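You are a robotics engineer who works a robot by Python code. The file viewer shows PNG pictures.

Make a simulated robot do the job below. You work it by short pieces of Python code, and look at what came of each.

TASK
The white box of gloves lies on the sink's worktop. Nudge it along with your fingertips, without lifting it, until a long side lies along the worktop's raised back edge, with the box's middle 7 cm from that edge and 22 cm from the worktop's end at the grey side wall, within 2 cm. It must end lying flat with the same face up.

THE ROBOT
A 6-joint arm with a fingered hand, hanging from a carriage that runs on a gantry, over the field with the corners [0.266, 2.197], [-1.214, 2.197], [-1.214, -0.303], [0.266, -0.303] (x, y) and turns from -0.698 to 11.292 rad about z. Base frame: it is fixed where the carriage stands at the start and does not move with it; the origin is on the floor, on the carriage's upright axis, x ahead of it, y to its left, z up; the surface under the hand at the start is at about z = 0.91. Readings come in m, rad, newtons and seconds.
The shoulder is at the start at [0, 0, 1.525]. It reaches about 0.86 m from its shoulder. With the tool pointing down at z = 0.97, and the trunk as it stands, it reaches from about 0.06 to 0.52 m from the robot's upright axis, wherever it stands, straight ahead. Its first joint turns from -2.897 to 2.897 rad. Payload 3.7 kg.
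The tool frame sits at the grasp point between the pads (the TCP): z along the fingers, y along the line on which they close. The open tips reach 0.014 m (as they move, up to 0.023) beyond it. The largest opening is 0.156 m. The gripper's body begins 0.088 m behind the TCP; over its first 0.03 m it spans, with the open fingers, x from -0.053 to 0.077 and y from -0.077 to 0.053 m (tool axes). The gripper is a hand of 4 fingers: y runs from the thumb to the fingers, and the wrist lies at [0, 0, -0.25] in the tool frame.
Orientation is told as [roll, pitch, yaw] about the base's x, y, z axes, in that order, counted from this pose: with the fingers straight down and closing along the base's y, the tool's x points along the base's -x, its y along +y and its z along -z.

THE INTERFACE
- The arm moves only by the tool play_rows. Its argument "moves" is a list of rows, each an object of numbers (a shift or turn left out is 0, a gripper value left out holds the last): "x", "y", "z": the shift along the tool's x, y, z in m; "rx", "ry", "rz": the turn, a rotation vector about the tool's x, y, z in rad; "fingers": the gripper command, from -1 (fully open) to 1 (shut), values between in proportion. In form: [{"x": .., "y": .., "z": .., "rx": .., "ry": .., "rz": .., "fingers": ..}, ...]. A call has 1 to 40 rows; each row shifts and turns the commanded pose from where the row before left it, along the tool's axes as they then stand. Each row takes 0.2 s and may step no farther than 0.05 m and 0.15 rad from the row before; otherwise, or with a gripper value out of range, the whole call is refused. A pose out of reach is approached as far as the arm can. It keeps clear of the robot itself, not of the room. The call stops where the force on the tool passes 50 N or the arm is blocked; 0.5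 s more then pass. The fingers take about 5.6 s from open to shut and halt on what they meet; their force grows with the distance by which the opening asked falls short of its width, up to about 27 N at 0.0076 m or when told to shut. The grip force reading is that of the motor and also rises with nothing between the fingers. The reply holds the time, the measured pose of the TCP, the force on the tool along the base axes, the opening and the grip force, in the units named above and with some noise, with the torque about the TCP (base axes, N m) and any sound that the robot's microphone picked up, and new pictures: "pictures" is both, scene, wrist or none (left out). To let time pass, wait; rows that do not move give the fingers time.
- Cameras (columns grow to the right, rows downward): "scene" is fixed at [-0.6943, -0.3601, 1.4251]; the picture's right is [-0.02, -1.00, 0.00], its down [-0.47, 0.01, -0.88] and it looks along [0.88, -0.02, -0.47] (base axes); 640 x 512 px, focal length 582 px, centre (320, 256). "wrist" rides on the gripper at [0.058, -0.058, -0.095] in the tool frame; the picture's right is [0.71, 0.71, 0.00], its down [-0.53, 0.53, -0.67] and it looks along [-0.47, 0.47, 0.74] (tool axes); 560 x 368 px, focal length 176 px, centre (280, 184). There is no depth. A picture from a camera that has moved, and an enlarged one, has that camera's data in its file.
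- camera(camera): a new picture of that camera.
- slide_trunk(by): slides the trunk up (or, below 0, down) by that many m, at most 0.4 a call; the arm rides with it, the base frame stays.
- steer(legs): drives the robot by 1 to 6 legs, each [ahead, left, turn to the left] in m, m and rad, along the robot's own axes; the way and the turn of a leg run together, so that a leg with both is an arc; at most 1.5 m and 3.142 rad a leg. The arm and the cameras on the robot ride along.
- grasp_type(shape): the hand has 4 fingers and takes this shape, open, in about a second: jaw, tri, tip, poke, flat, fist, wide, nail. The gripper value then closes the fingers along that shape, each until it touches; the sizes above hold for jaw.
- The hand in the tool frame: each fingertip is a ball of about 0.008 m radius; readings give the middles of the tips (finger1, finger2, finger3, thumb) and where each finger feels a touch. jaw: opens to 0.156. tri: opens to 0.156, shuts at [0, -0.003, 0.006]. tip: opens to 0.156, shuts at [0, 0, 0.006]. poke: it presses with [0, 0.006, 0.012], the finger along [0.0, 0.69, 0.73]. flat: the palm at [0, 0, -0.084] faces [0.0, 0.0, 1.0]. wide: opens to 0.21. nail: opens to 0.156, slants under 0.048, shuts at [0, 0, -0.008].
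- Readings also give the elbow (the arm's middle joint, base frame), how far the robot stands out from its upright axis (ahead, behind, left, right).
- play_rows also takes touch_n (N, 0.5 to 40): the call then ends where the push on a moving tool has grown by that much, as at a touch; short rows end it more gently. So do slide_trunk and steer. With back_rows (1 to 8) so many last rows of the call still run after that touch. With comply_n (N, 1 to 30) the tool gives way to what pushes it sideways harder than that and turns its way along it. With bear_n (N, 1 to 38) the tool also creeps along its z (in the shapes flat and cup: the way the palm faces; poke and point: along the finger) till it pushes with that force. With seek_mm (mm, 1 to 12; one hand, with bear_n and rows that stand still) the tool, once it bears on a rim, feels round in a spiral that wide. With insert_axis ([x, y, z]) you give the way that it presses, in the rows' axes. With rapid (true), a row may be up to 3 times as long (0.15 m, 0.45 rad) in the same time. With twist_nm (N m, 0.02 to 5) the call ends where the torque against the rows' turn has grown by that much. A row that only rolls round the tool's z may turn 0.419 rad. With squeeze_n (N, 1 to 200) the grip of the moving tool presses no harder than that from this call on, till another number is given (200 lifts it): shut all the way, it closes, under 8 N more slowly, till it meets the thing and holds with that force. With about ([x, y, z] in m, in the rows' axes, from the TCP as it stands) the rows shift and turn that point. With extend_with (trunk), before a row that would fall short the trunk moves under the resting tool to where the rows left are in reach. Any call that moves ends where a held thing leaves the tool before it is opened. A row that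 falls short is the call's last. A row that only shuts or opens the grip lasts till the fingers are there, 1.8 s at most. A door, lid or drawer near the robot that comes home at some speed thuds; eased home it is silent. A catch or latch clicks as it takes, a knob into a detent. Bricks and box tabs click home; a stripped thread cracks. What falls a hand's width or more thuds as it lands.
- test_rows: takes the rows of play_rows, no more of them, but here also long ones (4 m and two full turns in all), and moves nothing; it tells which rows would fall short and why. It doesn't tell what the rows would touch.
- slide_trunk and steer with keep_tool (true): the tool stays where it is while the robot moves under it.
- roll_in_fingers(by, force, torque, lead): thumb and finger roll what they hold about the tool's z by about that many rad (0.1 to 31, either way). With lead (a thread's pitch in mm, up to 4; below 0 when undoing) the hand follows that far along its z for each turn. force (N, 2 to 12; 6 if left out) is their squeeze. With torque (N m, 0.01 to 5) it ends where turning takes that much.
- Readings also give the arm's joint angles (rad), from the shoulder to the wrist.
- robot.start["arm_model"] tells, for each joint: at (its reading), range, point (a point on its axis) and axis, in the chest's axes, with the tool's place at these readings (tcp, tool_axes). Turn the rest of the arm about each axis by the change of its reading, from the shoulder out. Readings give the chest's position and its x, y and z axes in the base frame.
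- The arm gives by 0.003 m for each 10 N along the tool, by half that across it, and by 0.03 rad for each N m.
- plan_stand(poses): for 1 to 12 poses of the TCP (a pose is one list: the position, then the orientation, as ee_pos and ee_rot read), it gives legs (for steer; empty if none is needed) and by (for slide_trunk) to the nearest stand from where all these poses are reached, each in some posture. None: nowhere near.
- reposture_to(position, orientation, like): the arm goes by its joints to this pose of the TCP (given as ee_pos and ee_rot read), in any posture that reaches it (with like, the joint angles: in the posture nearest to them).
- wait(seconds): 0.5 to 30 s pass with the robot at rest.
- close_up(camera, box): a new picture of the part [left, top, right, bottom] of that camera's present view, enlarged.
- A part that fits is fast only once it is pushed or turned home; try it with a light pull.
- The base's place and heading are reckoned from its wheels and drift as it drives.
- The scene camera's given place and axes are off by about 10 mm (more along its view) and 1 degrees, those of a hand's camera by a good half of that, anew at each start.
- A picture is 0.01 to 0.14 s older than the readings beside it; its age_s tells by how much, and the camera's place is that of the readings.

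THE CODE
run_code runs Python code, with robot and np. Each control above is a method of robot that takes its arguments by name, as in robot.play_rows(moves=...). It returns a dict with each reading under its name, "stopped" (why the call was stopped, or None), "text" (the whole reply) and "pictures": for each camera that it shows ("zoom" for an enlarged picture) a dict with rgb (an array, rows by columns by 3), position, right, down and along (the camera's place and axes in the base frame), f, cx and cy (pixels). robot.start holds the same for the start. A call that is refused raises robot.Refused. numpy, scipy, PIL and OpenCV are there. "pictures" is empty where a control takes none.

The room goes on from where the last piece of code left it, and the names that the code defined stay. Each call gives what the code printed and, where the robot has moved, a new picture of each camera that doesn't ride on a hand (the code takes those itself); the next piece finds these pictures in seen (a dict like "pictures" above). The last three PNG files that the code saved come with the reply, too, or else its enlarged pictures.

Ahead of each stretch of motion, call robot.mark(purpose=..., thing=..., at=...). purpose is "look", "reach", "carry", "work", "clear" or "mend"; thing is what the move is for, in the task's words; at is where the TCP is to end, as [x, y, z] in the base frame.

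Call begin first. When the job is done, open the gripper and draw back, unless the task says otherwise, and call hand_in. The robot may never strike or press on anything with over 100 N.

Request:
begin()

```text
The code runs in /workdir/runs/start0.
clock: 0.0
ee_pos: [0.2765, -0.4252, 1.1201]
ee_rot: [0.0, 0.0, 0.001]
force: [0.8, 0.4, 0.2]
ft_torque: [0.0, 0.0, -0.01]
gripper_width: 0.1558
finger_force: 0.1
shape: jaw
fingertips: [[0.0856, -0.0008, 0.0058], [0.0002, 0.0861, 0.0064], [-0.0859, 0.0001, 0.0057], [-0.0004, -0.0858, 0.0053]]
joint angles: [0.995, 0.721, 0.0, 1.278, 0.0, -1.997, -2.566]
elbow: [0.1357, -0.2108, 1.2926]
trunk travel left (down, up): [-0.591, 0.088]
robot x, y, heading: [0.0016, -0.0, 0.001]
stands out: [0.371, 0.094, 0.094, 0.52]
chest position: [0.0003, 0.0009, 1.5252]
chest axes: [[1.0, 0.0, 0.0], [0.0, 1.0, 0.0], [0.0, 0.0, 1.0]]
at 0 s; pictures: scene
```

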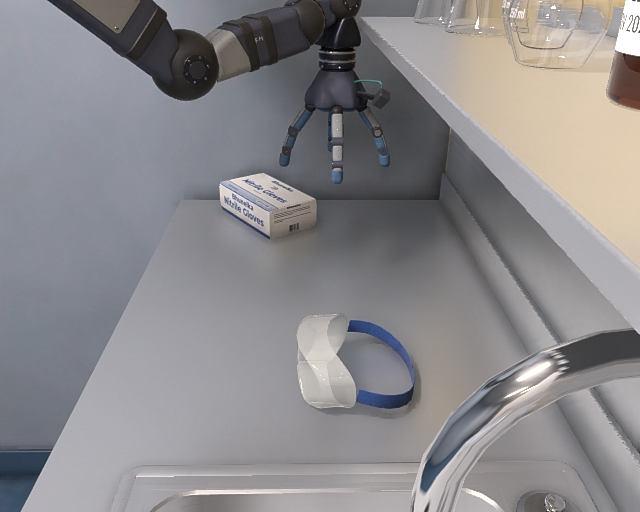

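```python
from PIL import Image
import json
print({k:(v if k not in('pictures',) else list(v)) for k,v in robot.start.items()})
s=robot.camera(camera='scene'); w=robot.camera(camera='wrist')
S0=s['pictures']['scene']; W0=w['pictures']['wrist']
for p in (S0,W0): print({k:v for k,v in p.items() if k!='rgb'})
z=robot.close_up(camera='scene',box=[205,155,335,259])
Z0=z['pictures']['zoom']; print({k:v for k,v in Z0.items() if k!='rgb'},Z0['rgb'].shape)
Image.fromarray(Z0['rgb']).save('z0.png')
Image.fromarray(W0['rgb']).resize((1120,736),Image.LANCZOS).save('w0.png')
z=robot.close_up(camera='scene',box=[350,100,550,260])
Z1=z['pictures']['zoom']
Image.fromarray(Z1['rgb']).save('z1.png')
```

```text
{'stopped': None, 'text': 'clock: 0.0\nee_pos: [0.2765, -0.4252, 1.1201]\nee_rot: [0.0, 0.0, 0.001]\nforce: [0.8, 0.4, 0.2]\nft_torque: [0.0, 0.0, -0.01]\ngripper_width: 0.1558\nfinger_force: 0.1\nshape: jaw\nfingertips: [[0.0856, -0.0008, 0.0058], [0.0002, 0.0861, 0.0064], [-0.0859, 0.0001, 0.0057], [-0.0004, -0.0858, 0.0053]]\njoint angles: [0.995, 0.721, 0.0, 1.278, 0.0, -1.997, -2.566]\nelbow: [0.1357, -0.2108, 1.2926]\ntrunk travel left (down, up): [-0.591, 0.088]\nrobot x, y, heading: [0.0016, -0.0, 0.001]\nstands out: [0.371, 0.094, 0.094, 0.52]\nchest position: [0.0003, 0.0009, 1.5252]\nchest axes: [[1.0, 0.0, 0.0], [0.0, 1.0, 0.0], [0.0, 0.0, 1.0]]', 'clock': 0.0, 'ee_pos': [0.2765, -0.4252, 1.1201], 'ee_rot': [0.0, 0.0, 0.001], 'force': [0.8, 0.4, 0.2], 'ft_torque': [0.0, 0.0, -0.01], 'gripper_width': 0.1558, 'finger_force': 0.1, 'shape': 'jaw', 'fingertips': [[0.0856, -0.0008, 0.0058], [0.0002, 0.0861, 0.0064], [-0.0859, 0.0001, 0.0057], [-0.0004, -0.0858, 0.0053]], 'joint angles': [0.995, 0.721, 0.0, 1.278, 0.0, -1.997, -2.566], 'elbow': [0.1357, -0.2108, 1.2926], 'trunk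 travel left (down, up)': [-0.591, 0.088], 'robot x, y, heading': [0.0016, -0.0, 0.001], 'stands out': [0.371, 0.094, 0.094, 0.52], 'chest position': [0.0003, 0.0009, 1.5252], 'chest axes': [[1.0, 0.0, 0.0], [0.0, 1.0, 0.0], [0.0, 0.0, 1.0]], 'pictures': ['scene', 'wrist'], 'arm_model': {'at': [0.99466, 0.72012, 0.0, 1.27688, 0.00052, -1.99683, -2.56598], 'range': [[-2.86234, 2.86234], [-1.15192, 2.16421], [0.0, 0.0], [0.03491, 2.56563], [-1.46608, 1.46608], [-2.00713, 2.00713], [-3.00197, 3.00197]], 'point': [[0.0, 0.0, 0.0984], [0.0, 0.0, 0.0], [0.0366, -0.0563, -0.0765], [0.1363, -0.2098, -0.2319], [0.2397, -0.3689, -0.1844], [0.276, -0.4248, -0.1541], [0.276, -0.4248, -0.2241]], 'axis': [[0.0, 0.0, -1.0], [-0.8385, -0.5448, 0.0], [0.0, 0.0, 0.0], [-0.8385, -0.5448, 0.0], [0.2253, -0.3467, -0.9105], [-0.8388, -0.5445, -0.0002], [0.0003, 0.0, -1.0]], 'slides': [False, False, False, False, False, False, False], 'tcp': [0.276, -0.4248, -0.4045], 'tool_axes': [[-1.0, -0.0001, -0.0003], [-0.0001, 1.0, 0.0], [0.0003, 0.0, -1.0]]}}
{'position': array([-0.6943, -0.3601,  1.4251]), 'right': array([-0.019 , -0.9998,  0.    ]), 'down': array([-0.4662,  0.0089, -0.8846]), 'along': array([ 0.8845, -0.0168, -0.4663]), 'f': 581.6, 'cx': 320.0, 'cy': 256.0, 'age_s': 0.134}
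{'position': array([ 0.2192, -0.4826,  1.2151]), 'right': array([-0.7082,  0.706 , -0.0009]), 'down': array([0.5247, 0.5272, 0.6683]), 'along': array([ 0.4724,  0.4729, -0.7438]), 'f': 175.8, 'cx': 280.0, 'cy': 184.0, 'age_s': 0.131}
{'position': array([-0.6943, -0.3601,  1.4251]), 'right': array([-0.019 , -0.9998,  0.    ]), 'down': array([-0.4662,  0.0089, -0.8846]), 'along': array([ 0.8845, -0.0168, -0.4663]), 'f': 2863.2, 'cx': 566.2, 'cy': 497.2, 'age_s': 0.134} (512, 640, 3)
at 0 s; pictures: z0.png, w0.png, z1.png
```

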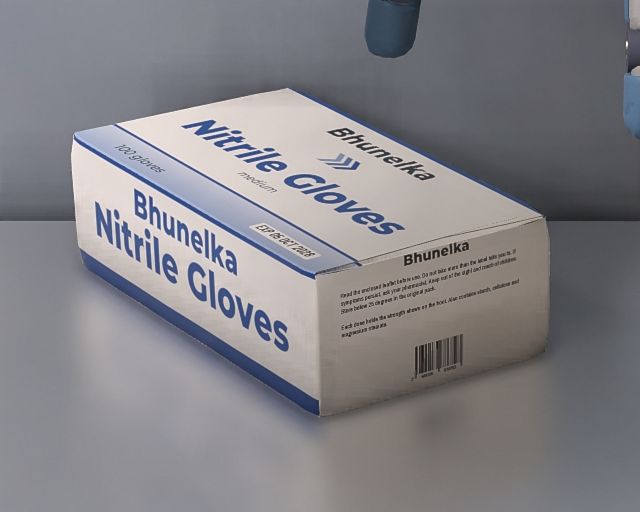

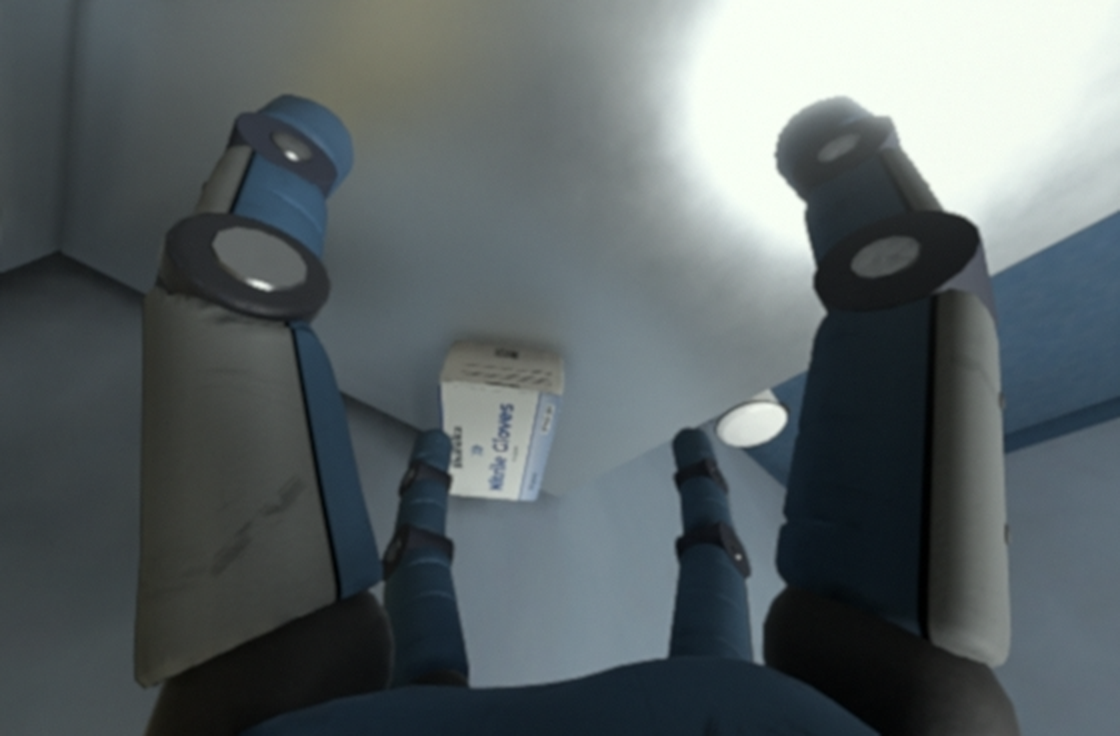

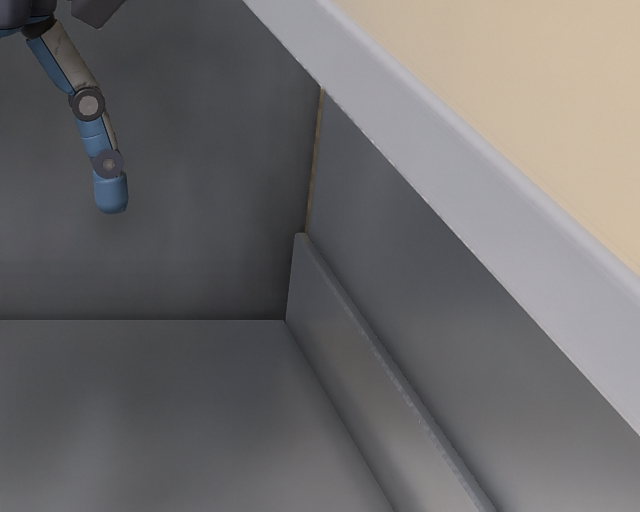

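```python
def ray(p,u,v):
    d=np.array(p['along'])+np.array(p['right'])*(u-p['cx'])/p['f']+np.array(p['down'])*(v-p['cy'])/p['f']
    return np.array(p['position']),d/np.linalg.norm(d)
def bp(p,u,v,z):
    o,d=ray(p,u,v); return o+d*(z-o[2])/d[2]
def proj(p,X):
    d=np.array(X)-np.array(p['position']); a=d@p['along']
    return np.array([p['cx']+p['f']*(d@p['right'])/a,p['cy']+p['f']*(d@p['down'])/a])
def tri(*rs):
    A=np.zeros((3,3));b=np.zeros(3)
    for o,d in rs:
        M=np.eye(3)-np.outer(d,d);A+=M;b+=M@o
    X=np.linalg.solve(A,b)
    return X,[np.linalg.norm((np.eye(3)-np.outer(d,d))@(X-o)) for o,d in rs]
np.set_printoptions(precision=4,suppress=True)
for n,uv in dict(b0=(321,417),b1=(547,350),b2=(82,263)).items(): print(n,bp(Z0,*uv,.91))
for n,uv in dict(t0=(316,275),t1=(546,217),t2=(74,133),t3=(288,88)).items(): print(n,bp(Z0,*uv,.975))
for n,uv in dict(c=(286,320),e=(394,511),w=(0,320)).items(): print(n,bp(Z1,*uv,.91))
for uv in [(181,199),(20,511),(439,200),(615,511),(350,360)]: print(uv,bp(S0,*uv,.91))
print('wrist')
for uv in [(60,251),(75,0),(555,497),(1120,215),(440,430),(460,342),(563,355)]: print(uv,bp(W0,uv[0]/2,uv[1]/2,.91))
print(tri(ray(Z0,316,275),ray(W0,563/2,394/2)))
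print(tri(ray(Z0,546,217),ray(W0,441/2,380/2)))
print(tri(ray(Z0,74,133),ray(W0,537/2,501/2)))
print(tri(ray(Z1,286,320),ray(W0,30,125.5)))
print(tri(ray(S0,181,199),ray(W0,555/2,497/2)))
ee=np.array(robot.start['ee_pos']);R0=np.diag([-1,1,-1.])
for t in robot.start['fingertips']:
    print(proj(S0,ee+R0@t),2*proj(W0,ee+R0@t))
Z2=robot.close_up(camera='scene',box=[260,70,410,190])['pictures']['zoom']
for t in robot.start['fingertips']: print(proj(Z2,ee+R0@t))
Image.fromarray(Z2['rgb']).save('z2.png')
Z3=robot.close_up(camera='scene',box=[300,0,500,160])['pictures']['zoom']
Image.fromarray(Z3['rgb']).save('z3.png')
Z4=robot.close_up(camera='wrist',box=[190,155,330,265])['pictures']['zoom']
Image.fromarray(Z4['rgb']).save('z4.png')
```

```text
b0 [ 0.3547 -0.2801  0.91  ]
b1 [ 0.4179 -0.373   0.91  ]
b2 [ 0.5163 -0.1619  0.91  ]
t0 [ 0.3497 -0.281   0.975 ]
t1 [ 0.4083 -0.3727  0.975 ]
t2 [ 0.5106 -0.1642  0.975 ]
t3 [ 0.5677 -0.2554  0.975 ]
c [ 0.5565 -0.6613  0.91  ]
e [ 0.2625 -0.6657  0.91  ]
w [ 0.5605 -0.4537  0.91  ]
(181, 199) [ 0.5741 -0.0598  0.91  ]
(20, 511) [-0.2783 -0.0569  0.91  ]
(439, 200) [ 0.5565 -0.6604  0.91  ]
(615, 511) [-0.29   -0.6737  0.91  ]
(350, 360) [-0.0343 -0.4152  0.91  ]
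wrist
(60, 251) [ 0.6318 -0.706   0.91  ]
(75, 0) [ 0.4096 -0.7053  0.91  ]
(555, 497) [ 0.6322 -0.081   0.91  ]
(1120, 215) [-0.0411 -0.0798  0.91  ]
(440, 430) [ 0.6126 -0.3242  0.91  ]
(460, 342) [ 0.4635 -0.3929  0.91  ]
(563, 355) [ 0.3966 -0.3002  0.91  ]
(array([ 0.4185, -0.2773,  0.9435]), [np.float64(0.0022879009242537333), np.float64(0.002287900924253794)])
(array([ 0.5117, -0.3779,  0.9299]), [np.float64(0.00489212864212403), np.float64(0.004892128642124055)])
(array([ 0.6045, -0.1471,  0.9454]), [np.float64(0.0055769436393361994), np.float64(0.005576943639336366)])
(array([ 0.6365, -0.6949,  0.8914]), [np.float64(0.020159718848222128), np.float64(0.020159718848222298)])
(array([ 0.682 , -0.0332,  0.8696]), [np.float64(0.003441215449141372), np.float64(0.0034412154491412048)])
[350.7193 169.396 ] [799.085 159.623]
[297.1399 153.4917] [685.898  446.1605]
[344.1708 138.4732] [434.2066 447.0307]
[396.5351 152.1794] [318.1658 162.3296]
[387.0692 424.0884]
[158.4632 356.2303]
[359.1289 292.1509]
[582.5505 350.6309]
at 0 s; pictures: z2.png, z3.png, z4.png
```

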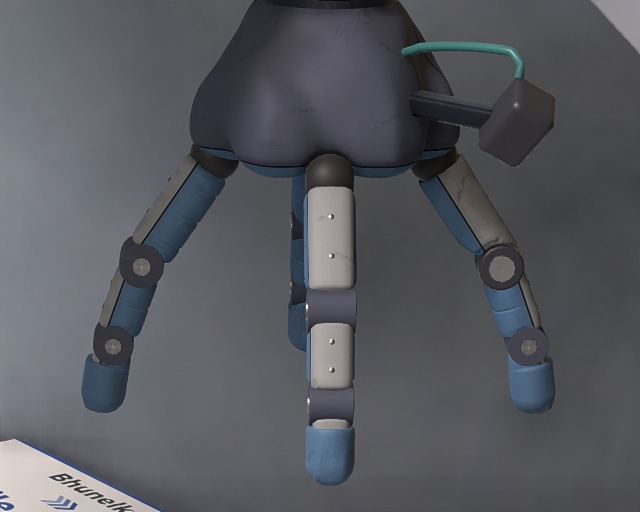

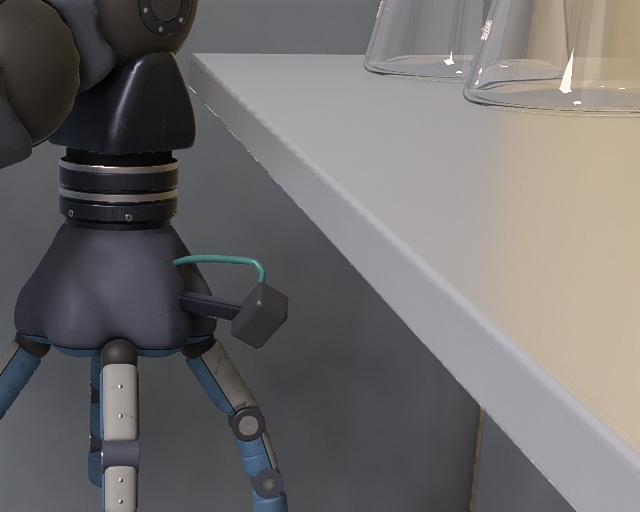

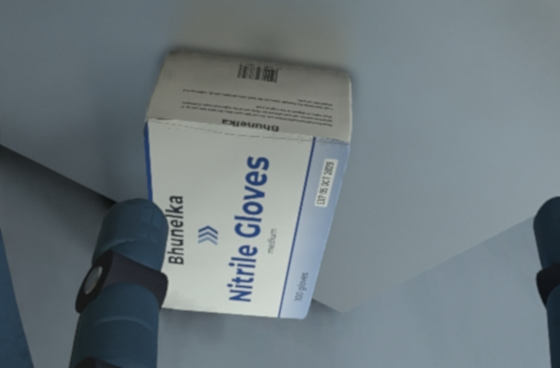

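```python
def cu(cam,box,name=None):
    p=robot.close_up(camera=cam,box=box)['pictures']['zoom']
    if name: Image.fromarray(p['rgb']).save(name)
    return p
def boost(p,name,g=0.6,sc=1):
    a=(255*(p['rgb']/255.)**g).astype(np.uint8); im=Image.fromarray(a)
    im.resize((im.width*sc,im.height*sc),Image.LANCZOS).save(name)
Wa=cu('wrist',[0,0,280,184]); boost(Wa,'a.png',0.6,2)
Wb=cu('wrist',[280,80,560,264]); boost(Wb,'b.png',0.9,2)
Wc=cu('wrist',[160,150,340,268]); boost(Wc,'c.png',0.8,2)
```

```text
at 0 s; pictures: a.png, b.png, c.png
```

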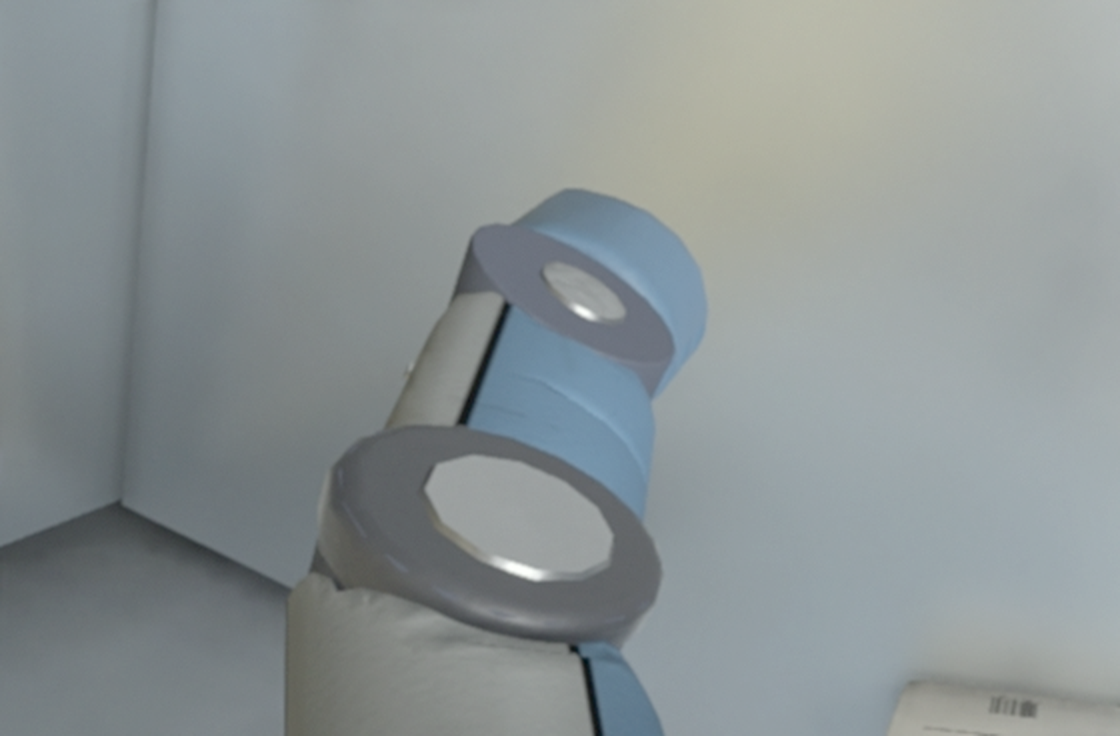

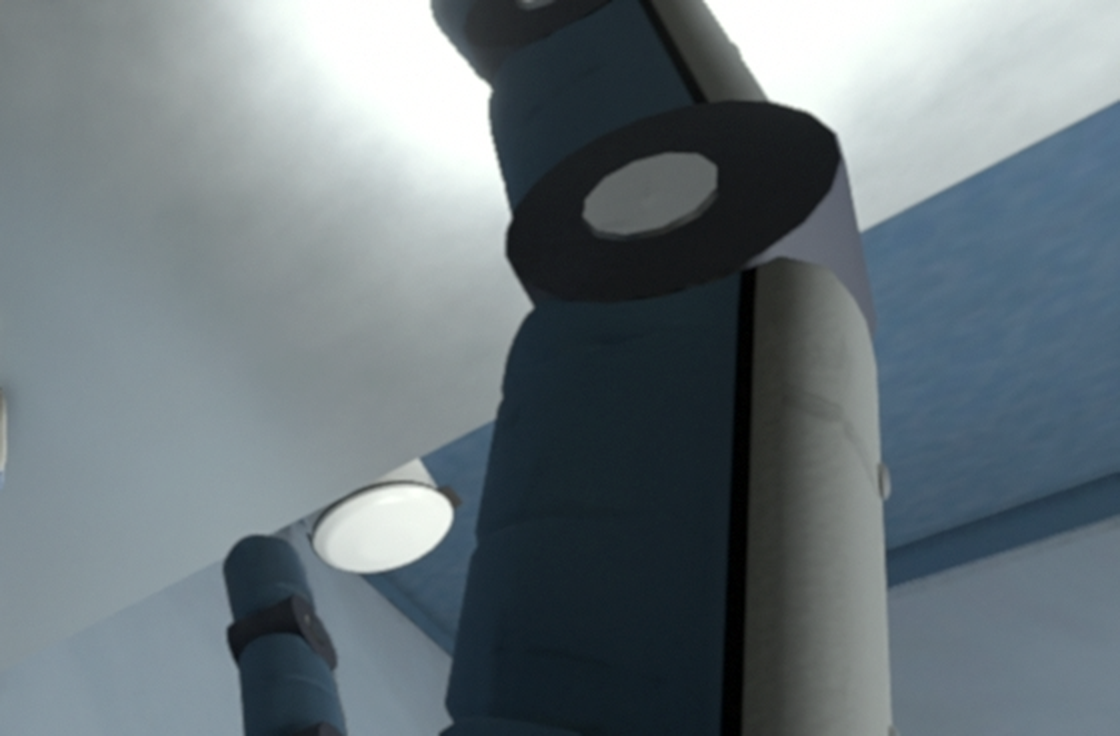

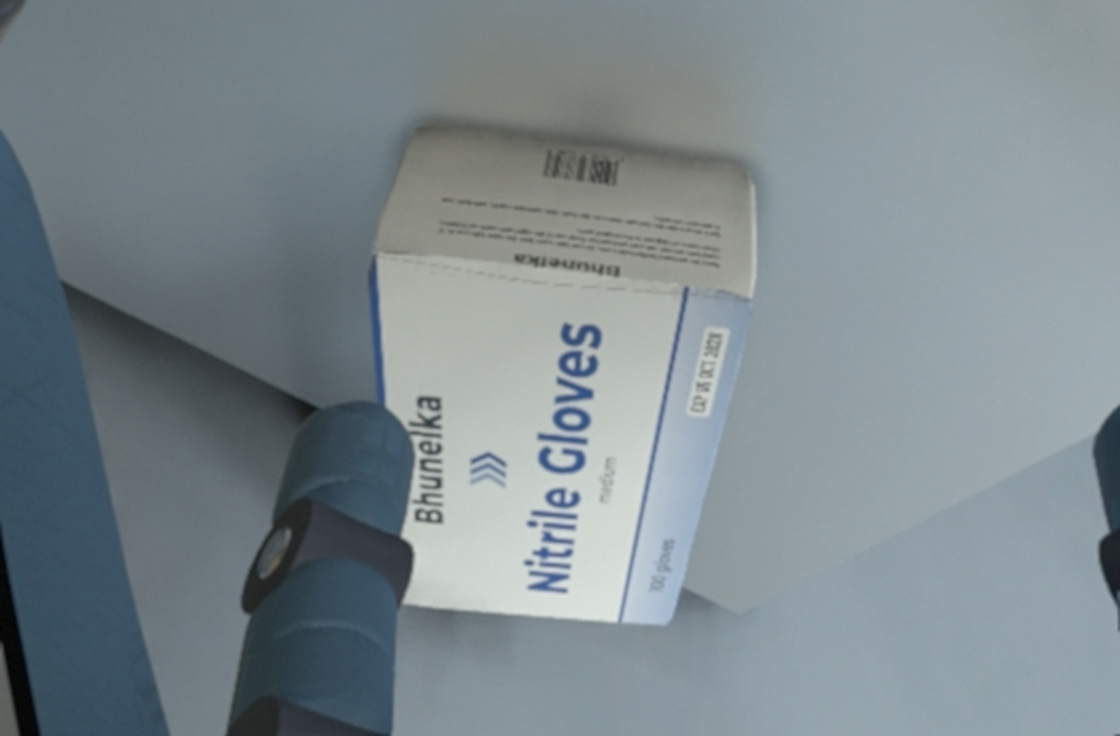

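```python
from scipy.optimize import least_squares
from scipy.spatial.transform import Rotation as Rot
def adj(p,c):
    # c: rotation (3) and shift (3) in the camera's own axes
    B=np.array([p['right'],p['down'],p['along']]).T
    U,_,Vt=np.linalg.svd(B);B=U@Vt
    B2=B@Rot.from_rotvec(c[:3]).as_matrix()
    q=dict(p);q['right'],q['down'],q['along']=B2.T;q['position']=np.array(p['position'])+B@c[3:6]
    return q
def corners(cx,cy,th,L,W,H,h):
    a=np.array([np.cos(th),np.sin(th),0]);b=np.array([-np.sin(th),np.cos(th),0]);c=np.array([cx,cy,h])
    o={}
    for i,(sa,sb) in enumerate([(-1,1),(-1,-1),(1,1),(1,-1)]):
        o['b%d'%i]=c+sa*a*L/2+sb*b*W/2;o['t%d'%i]=o['b%d'%i]+[0,0,H]
    return o
def ld(p,A,B,uv):
    a=proj(p,A);b=proj(p,B);d=(b-a)/np.linalg.norm(b-a);e=np.array(uv)-a
    return d[0]*e[1]-d[1]*e[0]
tipsN=np.array([[.086,0,.006],[0,.086,.006],[-.086,0,.006],[0,-.086,.006]])
ee0=np.array([0.2768,-0.4249,1.1202])
def res0(x):
    cs,cw=x[:6],x[6:12];h,xw,yb,yf=x[12:16];C=corners(*x[16:22],h)
    r=list(cs[:3]/.015)+list(cs[3:]/[.01,.01,.02])+list(cw[:3]/.009)+list(cw[3:]/[.005,.005,.008])+[(h-.91)/.01]
    z0,z1,z2,s0=[adj(p,cs) for p in (Z0,Z1,Z2,S0)];wa,wb,wc=[adj(p,cw) for p in (Wa,Wb,Wc)]
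    for n,uv in dict(b0=(321,417),b1=(547,350),b2=(82,263),t0=(316,275),t1=(546,217),t2=(74,133),t3=(288,88)).items(): r+=list((proj(z0,C[n])-uv)/3)
    for n,uv in dict(b0=(752,168),b1=(417,126),t0=(752,298),t1=(372,253),t2=(670,626)).items(): r+=list((2*proj(wc,C[n])-uv)/4)
    for t,uv in zip(tipsN,[(330,463),(104,392),(307,331),(532,392)]): r+=list((proj(z2,ee0+R0@t)-uv)/2.5)
    r+=list((2*proj(wc,ee0+R0@tipsN[2])-(360,452))/8)
    r+=list((2*proj(wb,ee0+R0@tipsN[1])-(259,568))/6)
    r+=list((proj(z1,[xw,yb,h])-(286,320))/1.5)
    r+=list((proj(s0,[xw,yf,h])-(181,199.5))/1)
    r+=[ld(z1,[xw,yb,h],[0,yb,h],(394,511))/2, ld(s0,[xw,yf,h],[0,yf,h],(20,511))/1]
    r+=list((2*proj(wa,[xw,yb,h])-(121,502))/3)
    r+=[2*ld(wa,[xw,yb,h],[.4,yb,h],(155/2,0))/3,2*ld(wa,[xw,yb,h],[xw,yf,h],(288/2,590/2))/3]
    r+=list((2*proj(wc,[xw,yf,h])-(741,613))/4)
    r+=[2*ld(wc,[xw,yb,h],[xw,yf,h],(66/2,282/2))/3,2*ld(wc,[xw,yb,h],[xw,yf,h],(316/2,406/2))/3]
    r+=[2*ld(wb,[xw,yf,h],[.2,yf,h],(1119/2,99/2))/3,2*ld(wb,[xw,yf,h],[.2,yf,h],(420/2,458/2))/3]
    return np.array(r)
x0=np.r_[np.zeros(12),.91,.63,-.7,-.08,.51,-.28,.62,.2,.115,.065]
sol=least_squares(res0,x0);X=sol.x
print(X);print(np.sqrt(np.diag(np.linalg.inv(sol.jac.T@sol.jac))));print(sol.fun)
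cs,cw=X[:6],X[6:12];h,xw,yb,yf=X[12:16]
def bpx(p,u,v,ax,val):
    o,d=ray(p,u,v); return o+d*(val-o[ax])/d[ax]
z3=adj(Z3,cs);z1=adj(Z1,cs);s0=adj(S0,cs)
print('shelf corner',bpx(z3,193,54,0,xw),bpx(z3,190,88,0,xw))
print('upstand',bpx(z1,296,234,0,xw),bpx(z1,306,234,0,xw))
print('shelf near',bpx(s0,639,335,1,-.52),bpx(s0,639,275,1,-.52),bpx(z3,190,88,1,-.52),bpx(z3,193,54,1,-.52))
print(s0['position'],s0['along'],s0['right'])
```

```text
[ 0.0199  0.0112 -0.0076  0.0114  0.0034  0.0093  0.0057  0.0071  0.008
 -0.0023  0.0025  0.0025  0.9107  0.6247 -0.7    -0.0794  0.5158 -0.29
  0.6143  0.2095  0.1167  0.0639]
[0.0031 0.0029 0.0024 0.0028 0.0032 0.0071 0.0031 0.0034 0.0019 0.0011
 0.0012 0.0018 0.0024 0.0039 0.0025 0.0032 0.003  0.0016 0.0053 0.0025
 0.0012 0.001 ]
[ 1.326   0.7439 -0.5072  1.1432  0.3396  0.4636  0.6307  0.7921  0.8847
 -0.4644  0.4953  0.3076  0.0674 -0.2065  0.0648 -0.385   0.7569 -0.2366
 -0.1112  0.0659  0.0034  0.3781 -0.3878 -0.5419  0.0938  0.4521 -0.3387
 -0.6281  0.1064  0.1918 -0.0038 -0.037  -0.3172  0.0995  0.1539 -0.1765
 -0.648  -0.264  -0.1068  0.1842 -0.1745  0.7116  0.4115 -0.3807  0.4589
 -0.3155  0.5456  0.1922  0.1388 -0.4435 -0.3244  0.4603 -0.1403  0.6416
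  0.036  -0.2059  0.5917  0.0134  1.0816  0.2699  0.5712 -0.0272  0.2096
 -0.0974  0.0028]
shelf corner [ 0.6247 -0.4908  1.3198] [ 0.6247 -0.4897  1.299 ]
upstand [ 0.6247 -0.7008  0.9783] [ 0.6247 -0.7083  0.9783]
shelf near [-0.4772 -0.52    1.2727] [-0.4653 -0.52    1.2965] [ 0.9613 -0.52    1.2686] [ 0.9462 -0.52    1.2959]
[-0.6879 -0.3717  1.4178] [ 0.8933 -0.0281 -0.4485] [-0.0254 -0.9996  0.0118]
at 0 s; pictures: none, as the robot has not moved
```

```python
Zf=cu('scene',[0,430,100,510],'a.png')
wb=adj(Wb,cw)
print('floor/wall from wrist',bp(wb,385/2,578/2,0),bp(wb,450/2,635/2,0))
print('floor/wall from scene',bp(s0,15,476,0))
L,Wd,H=X[19:22]; box0=X[16:19].copy(); goal=np.array([xw-.22,yb+.07,0.])
rt=.0085; sep=.086*2**.5
yA=.008; A=np.array([L/2+rt,yA]); yB=Wd/2+rt; B=np.array([A[0]-np.sqrt(sep**2-(yB-yA)**2),yB])
u=(A-B)/sep; n=np.array([-u[1],u[0]]); Hc=(A+B)/2+n*sep/2
yaw_rel=np.arctan2(-n[1],-n[0])-np.pi/4
def R2(t): return np.array([[np.cos(t),-np.sin(t)],[np.sin(t),np.cos(t)]])
def hand_for(b): return np.r_[b[:2]+R2(b[2])@Hc, b[2]+yaw_rel]
print(A,B,Hc,yaw_rel,hand_for(box0),hand_for(goal))
def Rtool(rpy): return Rot.from_euler('xyz',rpy).as_matrix()@R0
def rows_for(st,poses):
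    p=np.array(st['ee_pos']);R=Rtool(st['ee_rot']);out=[]
    for P,rpy in poses:
        Rn=Rtool(rpy);d=R.T@(np.array(P)-p);rv=Rot.from_matrix(R.T@Rn).as_rotvec()
        out.append(dict(zip(['x','y','z','rx','ry','rz'],map(float,np.r_[d,rv]))));p=np.array(P);R=Rn
    return out
def ease(N,k=3):
    v=np.minimum(1,np.minimum(np.arange(1,N+1),np.arange(N,0,-1))/(k+1.));return np.cumsum(v)/v.sum()
st=robot.start
P0=np.array(st['ee_pos']);P1=np.array([.515,-.16,1.03]);Pc=np.array([.37,-.26,1.07]);y1=hand_for(box0)[2]
poses1=[((1-s)**2*P0+2*s*(1-s)*Pc+s*s*P1,[0,0,y1*s]) for s in ease(19)]
rows1=rows_for(st,poses1)
print(robot.test_rows(moves=rows1)['text'])
h0=hand_for(box0);h1=hand_for(goal)
print(robot.plan_stand(poses=[[*P1,0,0,y1],[h0[0],h0[1]+.02,.95,0,0,h0[2]],[h1[0],h1[1],.95,0,0,h1[2]]])['text'])
```

```text
floor/wall from wrist [0.6352 1.5448 0.    ] [0.627  1.9975 0.    ]
floor/wall from scene [0.63   0.5162 0.    ]
[0.1132 0.008 ] [0.0068 0.0668] [0.0894 0.0906] -2.8612113682530467 [ 0.5367 -0.1644 -2.2469] [ 0.4942 -0.5393 -2.8612]
every row is in reach
fingertips at the last pose, as now bent (base frame): [[0.569, -0.093, 1.024], [0.582, -0.214, 1.024], [0.461, -0.227, 1.024], [0.448, -0.106, 1.024]]
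legs: [[0.1501, -0.3029, 0.0]]
by: 0.0
at 0 s; pictures: scene, a.png
```

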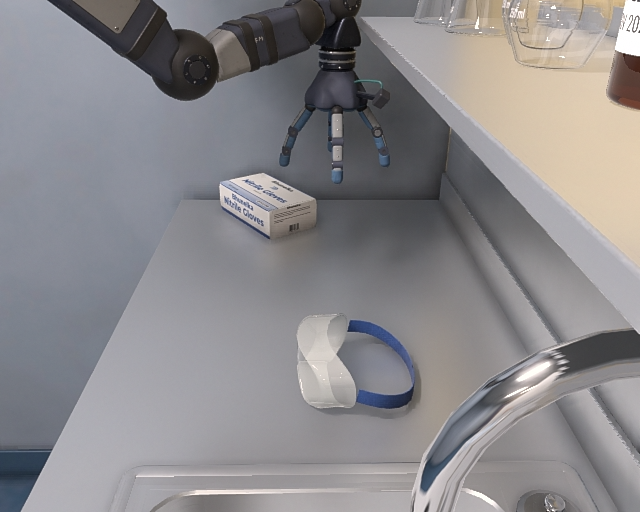

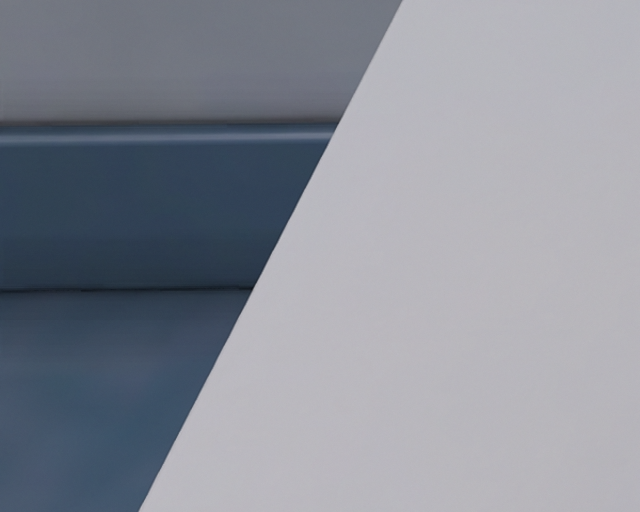

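```python
robot.mark(purpose='reach',thing='white box of gloves',at=[float(v) for v in P1])
st=robot.play_rows(moves=rows1,pictures='both');print(st['text'])
st1=st
W1=robot.camera(camera='wrist')['pictures']['wrist'];boost(W1,'a.png',.8,2)
Z5=cu('scene',[150,110,350,270],'b.png')
Z6=cu('scene',[100,0,300,160],'c.png')
def tipsW(st,nom=True): return np.array(st['ee_pos'])+(tipsN if nom else np.array(st['fingertips']))@Rtool(st['ee_rot']).T
for t in tipsW(st): print(t,proj(adj(Z5,cs),t))
print('wrist',proj(adj(Z6,cs),np.array(st['ee_pos'])+[0,0,.25]))
```

```text
clock: 4.3
ee_pos: [0.5151, -0.1604, 1.0303]
ee_rot: [-0.002, -0.004, -2.251]
force: [0.3, -0.3, -0.3]
ft_torque: [-0.04, 0.04, 0.01]
gripper_width: 0.1558
finger_force: 0.1
shape: jaw
fingertips: [[0.0856, -0.0008, 0.0058], [0.0002, 0.0861, 0.0064], [-0.0859, 0.0001, 0.0057], [-0.0004, -0.0858, 0.0053]]
joint angles: [0.291, 0.841, 0.0, 0.698, 0.065, -1.541, 0.323]
elbow: [0.2656, -0.0799, 1.3248]
joints allow a turn about the tool's z of: [2.793, -3.491]
trunk travel left (down, up): [-0.591, 0.088]
robot x, y, heading: [0.0016, -0.0, 0.001]
stands out: [0.594, 0.094, 0.094, 0.239]
chest position: [0.0003, 0.0009, 1.5252]
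chest axes: [[1.0, 0.0, 0.0], [0.0, 1.0, 0.0], [0.0, 0.0, 1.0]]
[ 0.5692 -0.0936  1.024 ] [ 90.6886 161.9691]
[ 0.5819 -0.2145  1.0241] [267.558  156.8852]
[ 0.461  -0.2273  1.0246] [267.2755 212.4778]
[ 0.4482 -0.1063  1.0245] [ 74.2796 218.7166]
wrist [303.2456 133.06  ]
at 4 s; pictures: scene, a.png, b.png, c.png
```

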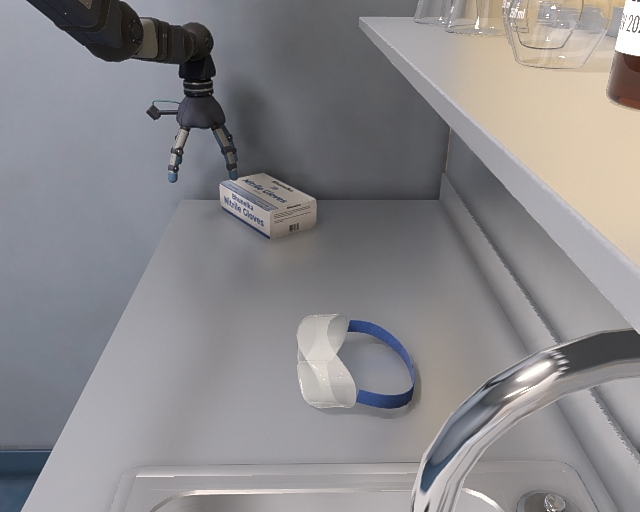

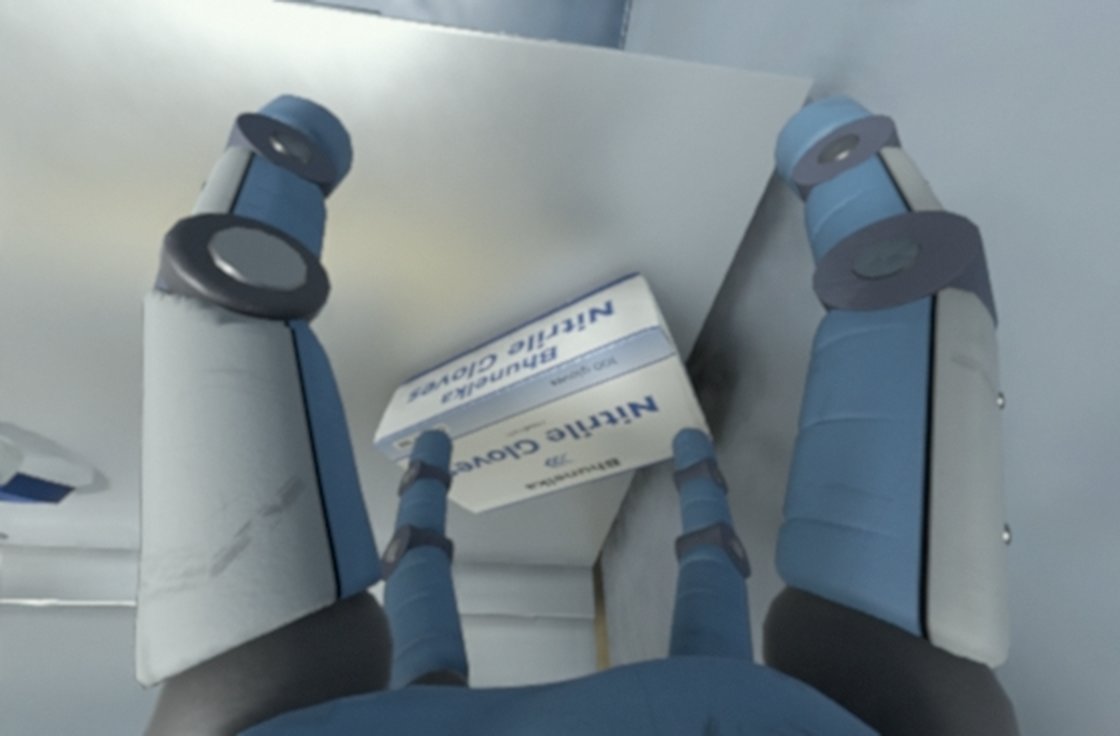

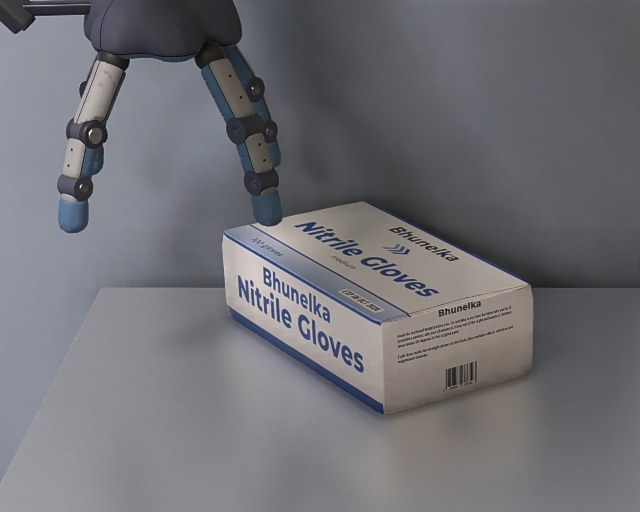

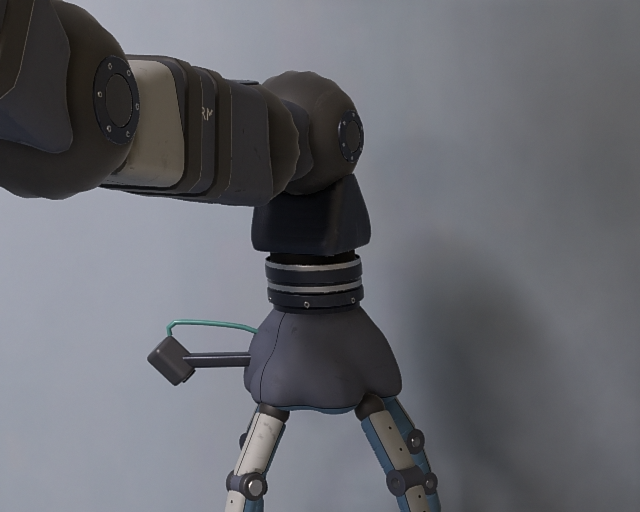

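```python
def res1(x):
    r=list(res0(x));cs,cw=x[:6],x[6:12];h,xw,yb,yf=x[12:16];C=corners(*x[16:22],h)
    w=adj(adj(W1,cw),x[22:28]);z5=adj(Z5,cs);r+=list(x[22:25]/.003)+list(x[25:28]/.0007)
    for n,uv in dict(b2=(639,272),t2=(678,351),t0=(373,441),t1=(475,513),b0=(398,386)).items(): r+=list((2*proj(w,C[n])-uv)/2.5)
    r+=list((2*proj(w,[xw,yf,h])-(813,80))/2.5)+list((2*proj(w,[xw,yb,h])-(592,567))/2)
    r+=[2*ld(w,[xw,yb,h],[xw,yf,h],(690/2,358/2))/2,2*ld(w,[xw,yf,h],[.4,yf,h],(380/2,14/2))/2.5,2*ld(w,[xw,yb,h],[.4,yb,h],(100/2,548/2))/2.5]
    T=tipsW(st1)
    r+=list((proj(z5,T[3])-(73,218))/2)+list((proj(z5,T[2])-(268,211))/2)
    return np.array(r)
sol=least_squares(res1,np.r_[X[:22],np.zeros(6)]);X1=sol.x
print(X1);print(np.sqrt(np.diag(np.linalg.inv(sol.jac.T@sol.jac))));print(sol.fun)
cs,cw=X1[:6],X1[6:12];h,xw,yb,yf=X1[12:16];L,Wd,H=X1[19:22];box0=X1[16:19].copy()
robot.mark(purpose='reach',thing='white box of gloves',at=[float(v) for v in P1])
st=robot.steer(legs=[[.15,-.25,0.]],keep_tool=True);print(st['text'])
Z7=cu('scene',[150,110,350,270],'b.png')
for t in tipsW(st): print(t,proj(adj(Z7,cs),t))
W2=robot.camera(camera='wrist')['pictures']['wrist'];boost(W2,'a.png',.8,2)
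C=corners(*X1[16:22],h)
print({n:2*proj(adj(W2,cw),C[n]) for n in C})
```

```text
[ 0.0211  0.0131 -0.0061  0.0093  0.0044  0.0112  0.0008  0.0078  0.0073
 -0.0033  0.0007  0.0025  0.9103  0.6261 -0.6999 -0.0783  0.5178 -0.291
  0.5978  0.2122  0.116   0.065   0.0018  0.0002 -0.0048 -0.0003 -0.0011
  0.0006]
[0.0023 0.0022 0.0017 0.0024 0.0027 0.0037 0.0025 0.0027 0.0016 0.001
 0.001  0.0014 0.001  0.0014 0.0017 0.0013 0.0009 0.0007 0.004  0.0013
 0.0009 0.0008 0.0023 0.0026 0.0024 0.0007 0.0006 0.0006]
[ 1.4096  0.8732 -0.4045  0.9266  0.4416  0.5586  0.093   0.8711  0.8071
 -0.6547  0.1319  0.3074  0.0312 -0.3553  0.4783 -0.1773  1.7031  0.5757
 -0.6475 -0.1329 -0.4657  0.5748 -0.3302  0.229  -1.135   1.2375 -1.0683
 -0.6188  0.1465  0.8145 -0.989  -0.0133  0.4708  0.6285 -0.09   -2.4179
 -0.0275  0.0067 -0.2828  0.0744 -0.1785  0.5424  0.3776 -0.2348  0.2556
  0.3928  1.3041  0.7019  0.8302 -1.2085 -0.3168 -0.4332  0.2006  0.7528
 -0.1459 -0.2169  0.966   0.4971  0.8628  0.3664  0.1264  0.0738  0.4913
 -1.3077 -0.265   0.5839  0.0828 -1.6158 -0.4741 -1.5124  0.82    2.228
  1.0761 -4.1572 -7.0492  0.4331  3.0002 -0.1311  0.9884  2.3955 -0.778
  0.7365  0.3851 -0.0309 -0.4245  1.1059  0.8985  0.3839 -0.091   0.8139
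 -0.9046  1.08  ]
clock: 10.6
ee_pos: [0.5146, -0.1592, 1.0309]
ee_rot: [-0.002, -0.002, -2.249]
force: [1.0, 0.2, 0.0]
ft_torque: [0.03, 0.01, -0.01]
gripper_width: 0.1558
finger_force: 0.0
shape: jaw
fingertips: [[0.0856, -0.0008, 0.0058], [0.0002, 0.0861, 0.0064], [-0.0859, 0.0001, 0.0057], [-0.0004, -0.0858, 0.0053]]
joint angles: [-0.241, 0.257, 0.0, 1.733, 0.0, -1.991, 0.92]
elbow: [0.2641, -0.222, 1.2062]
trunk travel left (down, up): [-0.591, 0.088]
robot x, y, heading: [0.1464, -0.2484, -0.001]
stands out: [0.444, 0.094, 0.203, 0.094]
chest position: [0.1495, -0.2496, 1.5259]
chest axes: [[1.0, -0.0007, 0.0], [0.0007, 1.0, 0.0001], [0.0, -0.0001, 1.0]]
[ 0.5685 -0.0922  1.0247] [ 86.7688 162.1309]
[ 0.5816 -0.2132  1.0247] [264.1217 156.9889]
[ 0.4606 -0.2262  1.0251] [264.3751 212.7026]
[ 0.4476 -0.1052  1.0251] [ 70.8271 219.0343]
{'b0': array([407.9335, 385.3669]), 't0': array([379.3575, 449.558 ]), 'b1': array([488.7693, 454.6742]), 't1': array([478.5964, 515.5897]), 'b2': array([647.061 , 275.8821]), 't2': array([670.9593, 334.2201]), 'b3': array([691.181 , 385.1518]), 't3': array([717.0433, 448.5837])}
at 11 s; pictures: scene, b.png, a.png
```

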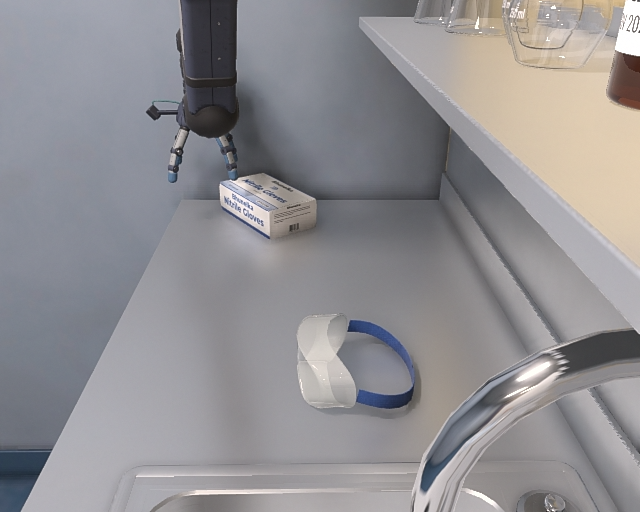

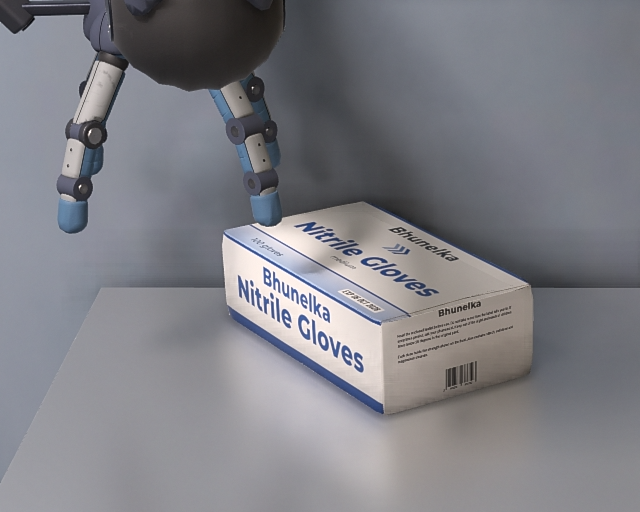

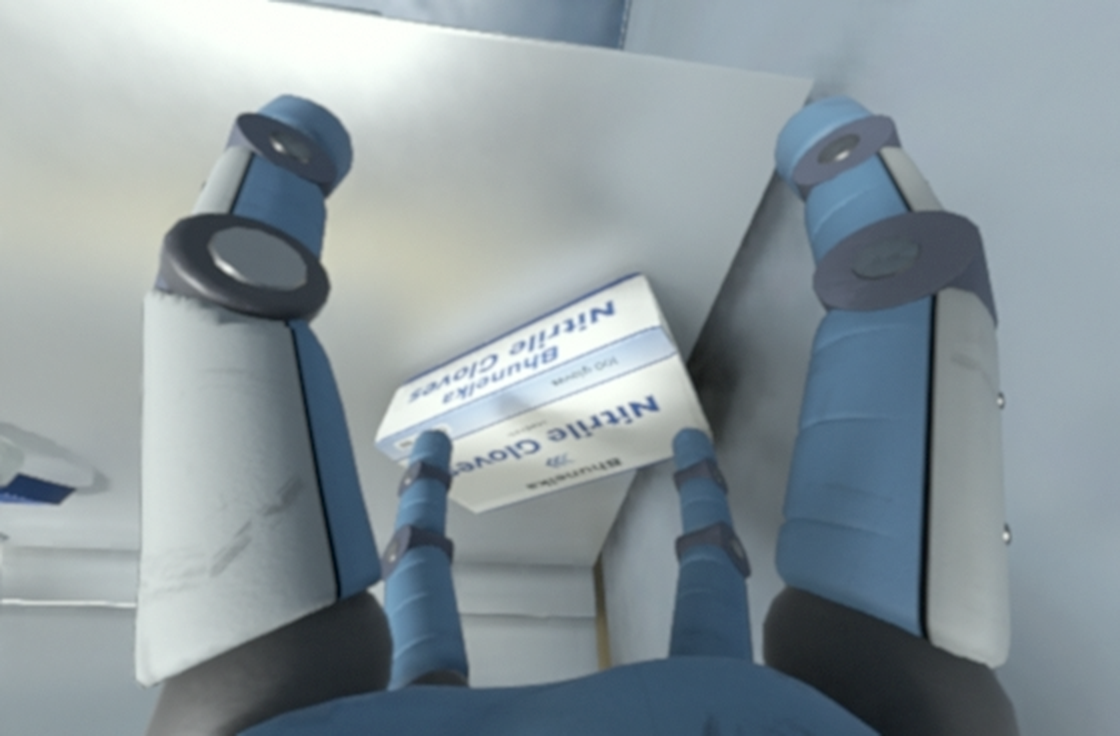

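```python
def res1(x):
    r=list(res0(x));cs,cw=x[:6],x[6:12];h,xw,yb,yf=x[12:16];C=corners(*x[16:22],h)
    w=adj(adj(W1,cw),x[22:28]);z5=adj(Z5,cs);r+=list(x[22:25]/.003)+list(x[25:28]/.0007)
    for n,uv in dict(b2=(639,272),t2=(664,325),t0=(375,443),t1=(475,513),b0=(400,385)).items(): r+=list((2*proj(w,C[n])-uv)/3)
    r+=list((2*proj(w,[xw,yf,h])-(813,80))/2.5)+list((2*proj(w,[xw,yb,h])-(592,567))/2)
    r+=[2*ld(w,[xw,yb,h],[xw,yf,h],(690/2,358/2))/2,2*ld(w,[xw,yf,h],[.4,yf,h],(380/2,14/2))/2.5,2*ld(w,[xw,yb,h],[.4,yb,h],(100/2,548/2))/2.5]
    T=tipsW(st1)
    r+=list((proj(z5,T[3])-(73,218))/2)+list((proj(z5,T[2])-(268,211))/2)
    return np.array(r)
sol=least_squares(res1,X1);X1=sol.x
print(X1);print(np.abs(sol.fun).max(),np.sqrt((sol.fun**2).mean()))
cs,cw=X1[:6],X1[6:12];h,xw,yb,yf=X1[12:16];L,Wd,H=X1[19:22];box0=X1[16:19].copy()
goal=np.array([xw-.22,yb+.07,0.])
A=np.array([L/2+rt,yA]); yB=Wd/2+rt; B=np.array([A[0]-np.sqrt(sep**2-(yB-yA)**2),yB])
u=(A-B)/sep; n=np.array([-u[1],u[0]]); Hc=(A+B)/2+n*sep/2
yaw_rel=np.arctan2(-n[1],-n[0])-np.pi/4
h0=hand_for(box0);print(h0,hand_for(goal),goal)
zp=.95
pre=np.array([h0[0]+.002,h0[1]+.02,zp])
Pa=np.array(st['ee_pos'])
desc=[]
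for fxy,z in [(.25,1.028),(.6,1.021),(.88,1.009),(1,.994),(1,.979),(1,.966),(1,.956),(1,.95)]:
    desc.append((np.r_[Pa[:2]+(pre[:2]-Pa[:2])*fxy,z],[0,0,h0[2]]))
t=robot.test_rows(moves=rows_for(st,desc));print(t['text'])
for T in tipsW(dict(ee_pos=pre,ee_rot=[0,0,h0[2]])): print(T,R2(-box0[2])@(T[:2]-box0[:2])-[L/2,Wd/2])
def push_poses(b0,b1,ss): 
    o=[]
    for s in ss:
        q=hand_for(b0+(b1-b0)*s);o.append((np.r_[q[:2],zp],[0,0,q[2]]))
    return o
print(robot.test_rows(moves=rows_for(st,desc+push_poses(box0,goal,np.linspace(0,1,20))))['text'])
```

```text
[ 0.0197  0.0115 -0.0081  0.0112  0.0032  0.0099  0.0051  0.0065  0.0066
 -0.0028  0.0024  0.0032  0.91    0.6269 -0.7004 -0.0792  0.5172 -0.29
  0.6119  0.2104  0.1166  0.0639  0.0013  0.0003 -0.0027 -0.0001 -0.0003
  0.0003]
1.3132724007756944 0.527803624856391
[ 0.5387 -0.1642 -2.249 ] [ 0.4968 -0.5397 -2.8609] [ 0.4069 -0.6304  0.    ]
every row is in reach
fingertips at the last pose, as now bent (base frame): [[0.594, -0.078, 0.944], [0.607, -0.199, 0.944], [0.486, -0.212, 0.944], [0.473, -0.091, 0.944]]
[ 0.5946 -0.0772  0.944 ] [0.0804 0.0714]
[ 0.6076 -0.1982  0.944 ] [ 0.0216 -0.0351]
[ 0.4867 -0.2112  0.944 ] [-0.0848  0.0237]
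[ 0.4737 -0.0903  0.944 ] [-0.026   0.1302]
every row is in reach
fingertips at the last pose, as now bent (base frame): [[0.578, -0.516, 0.944], [0.519, -0.623, 0.944], [0.413, -0.564, 0.944], [0.472, -0.457, 0.944]]
at 11 s; pictures: scene
```

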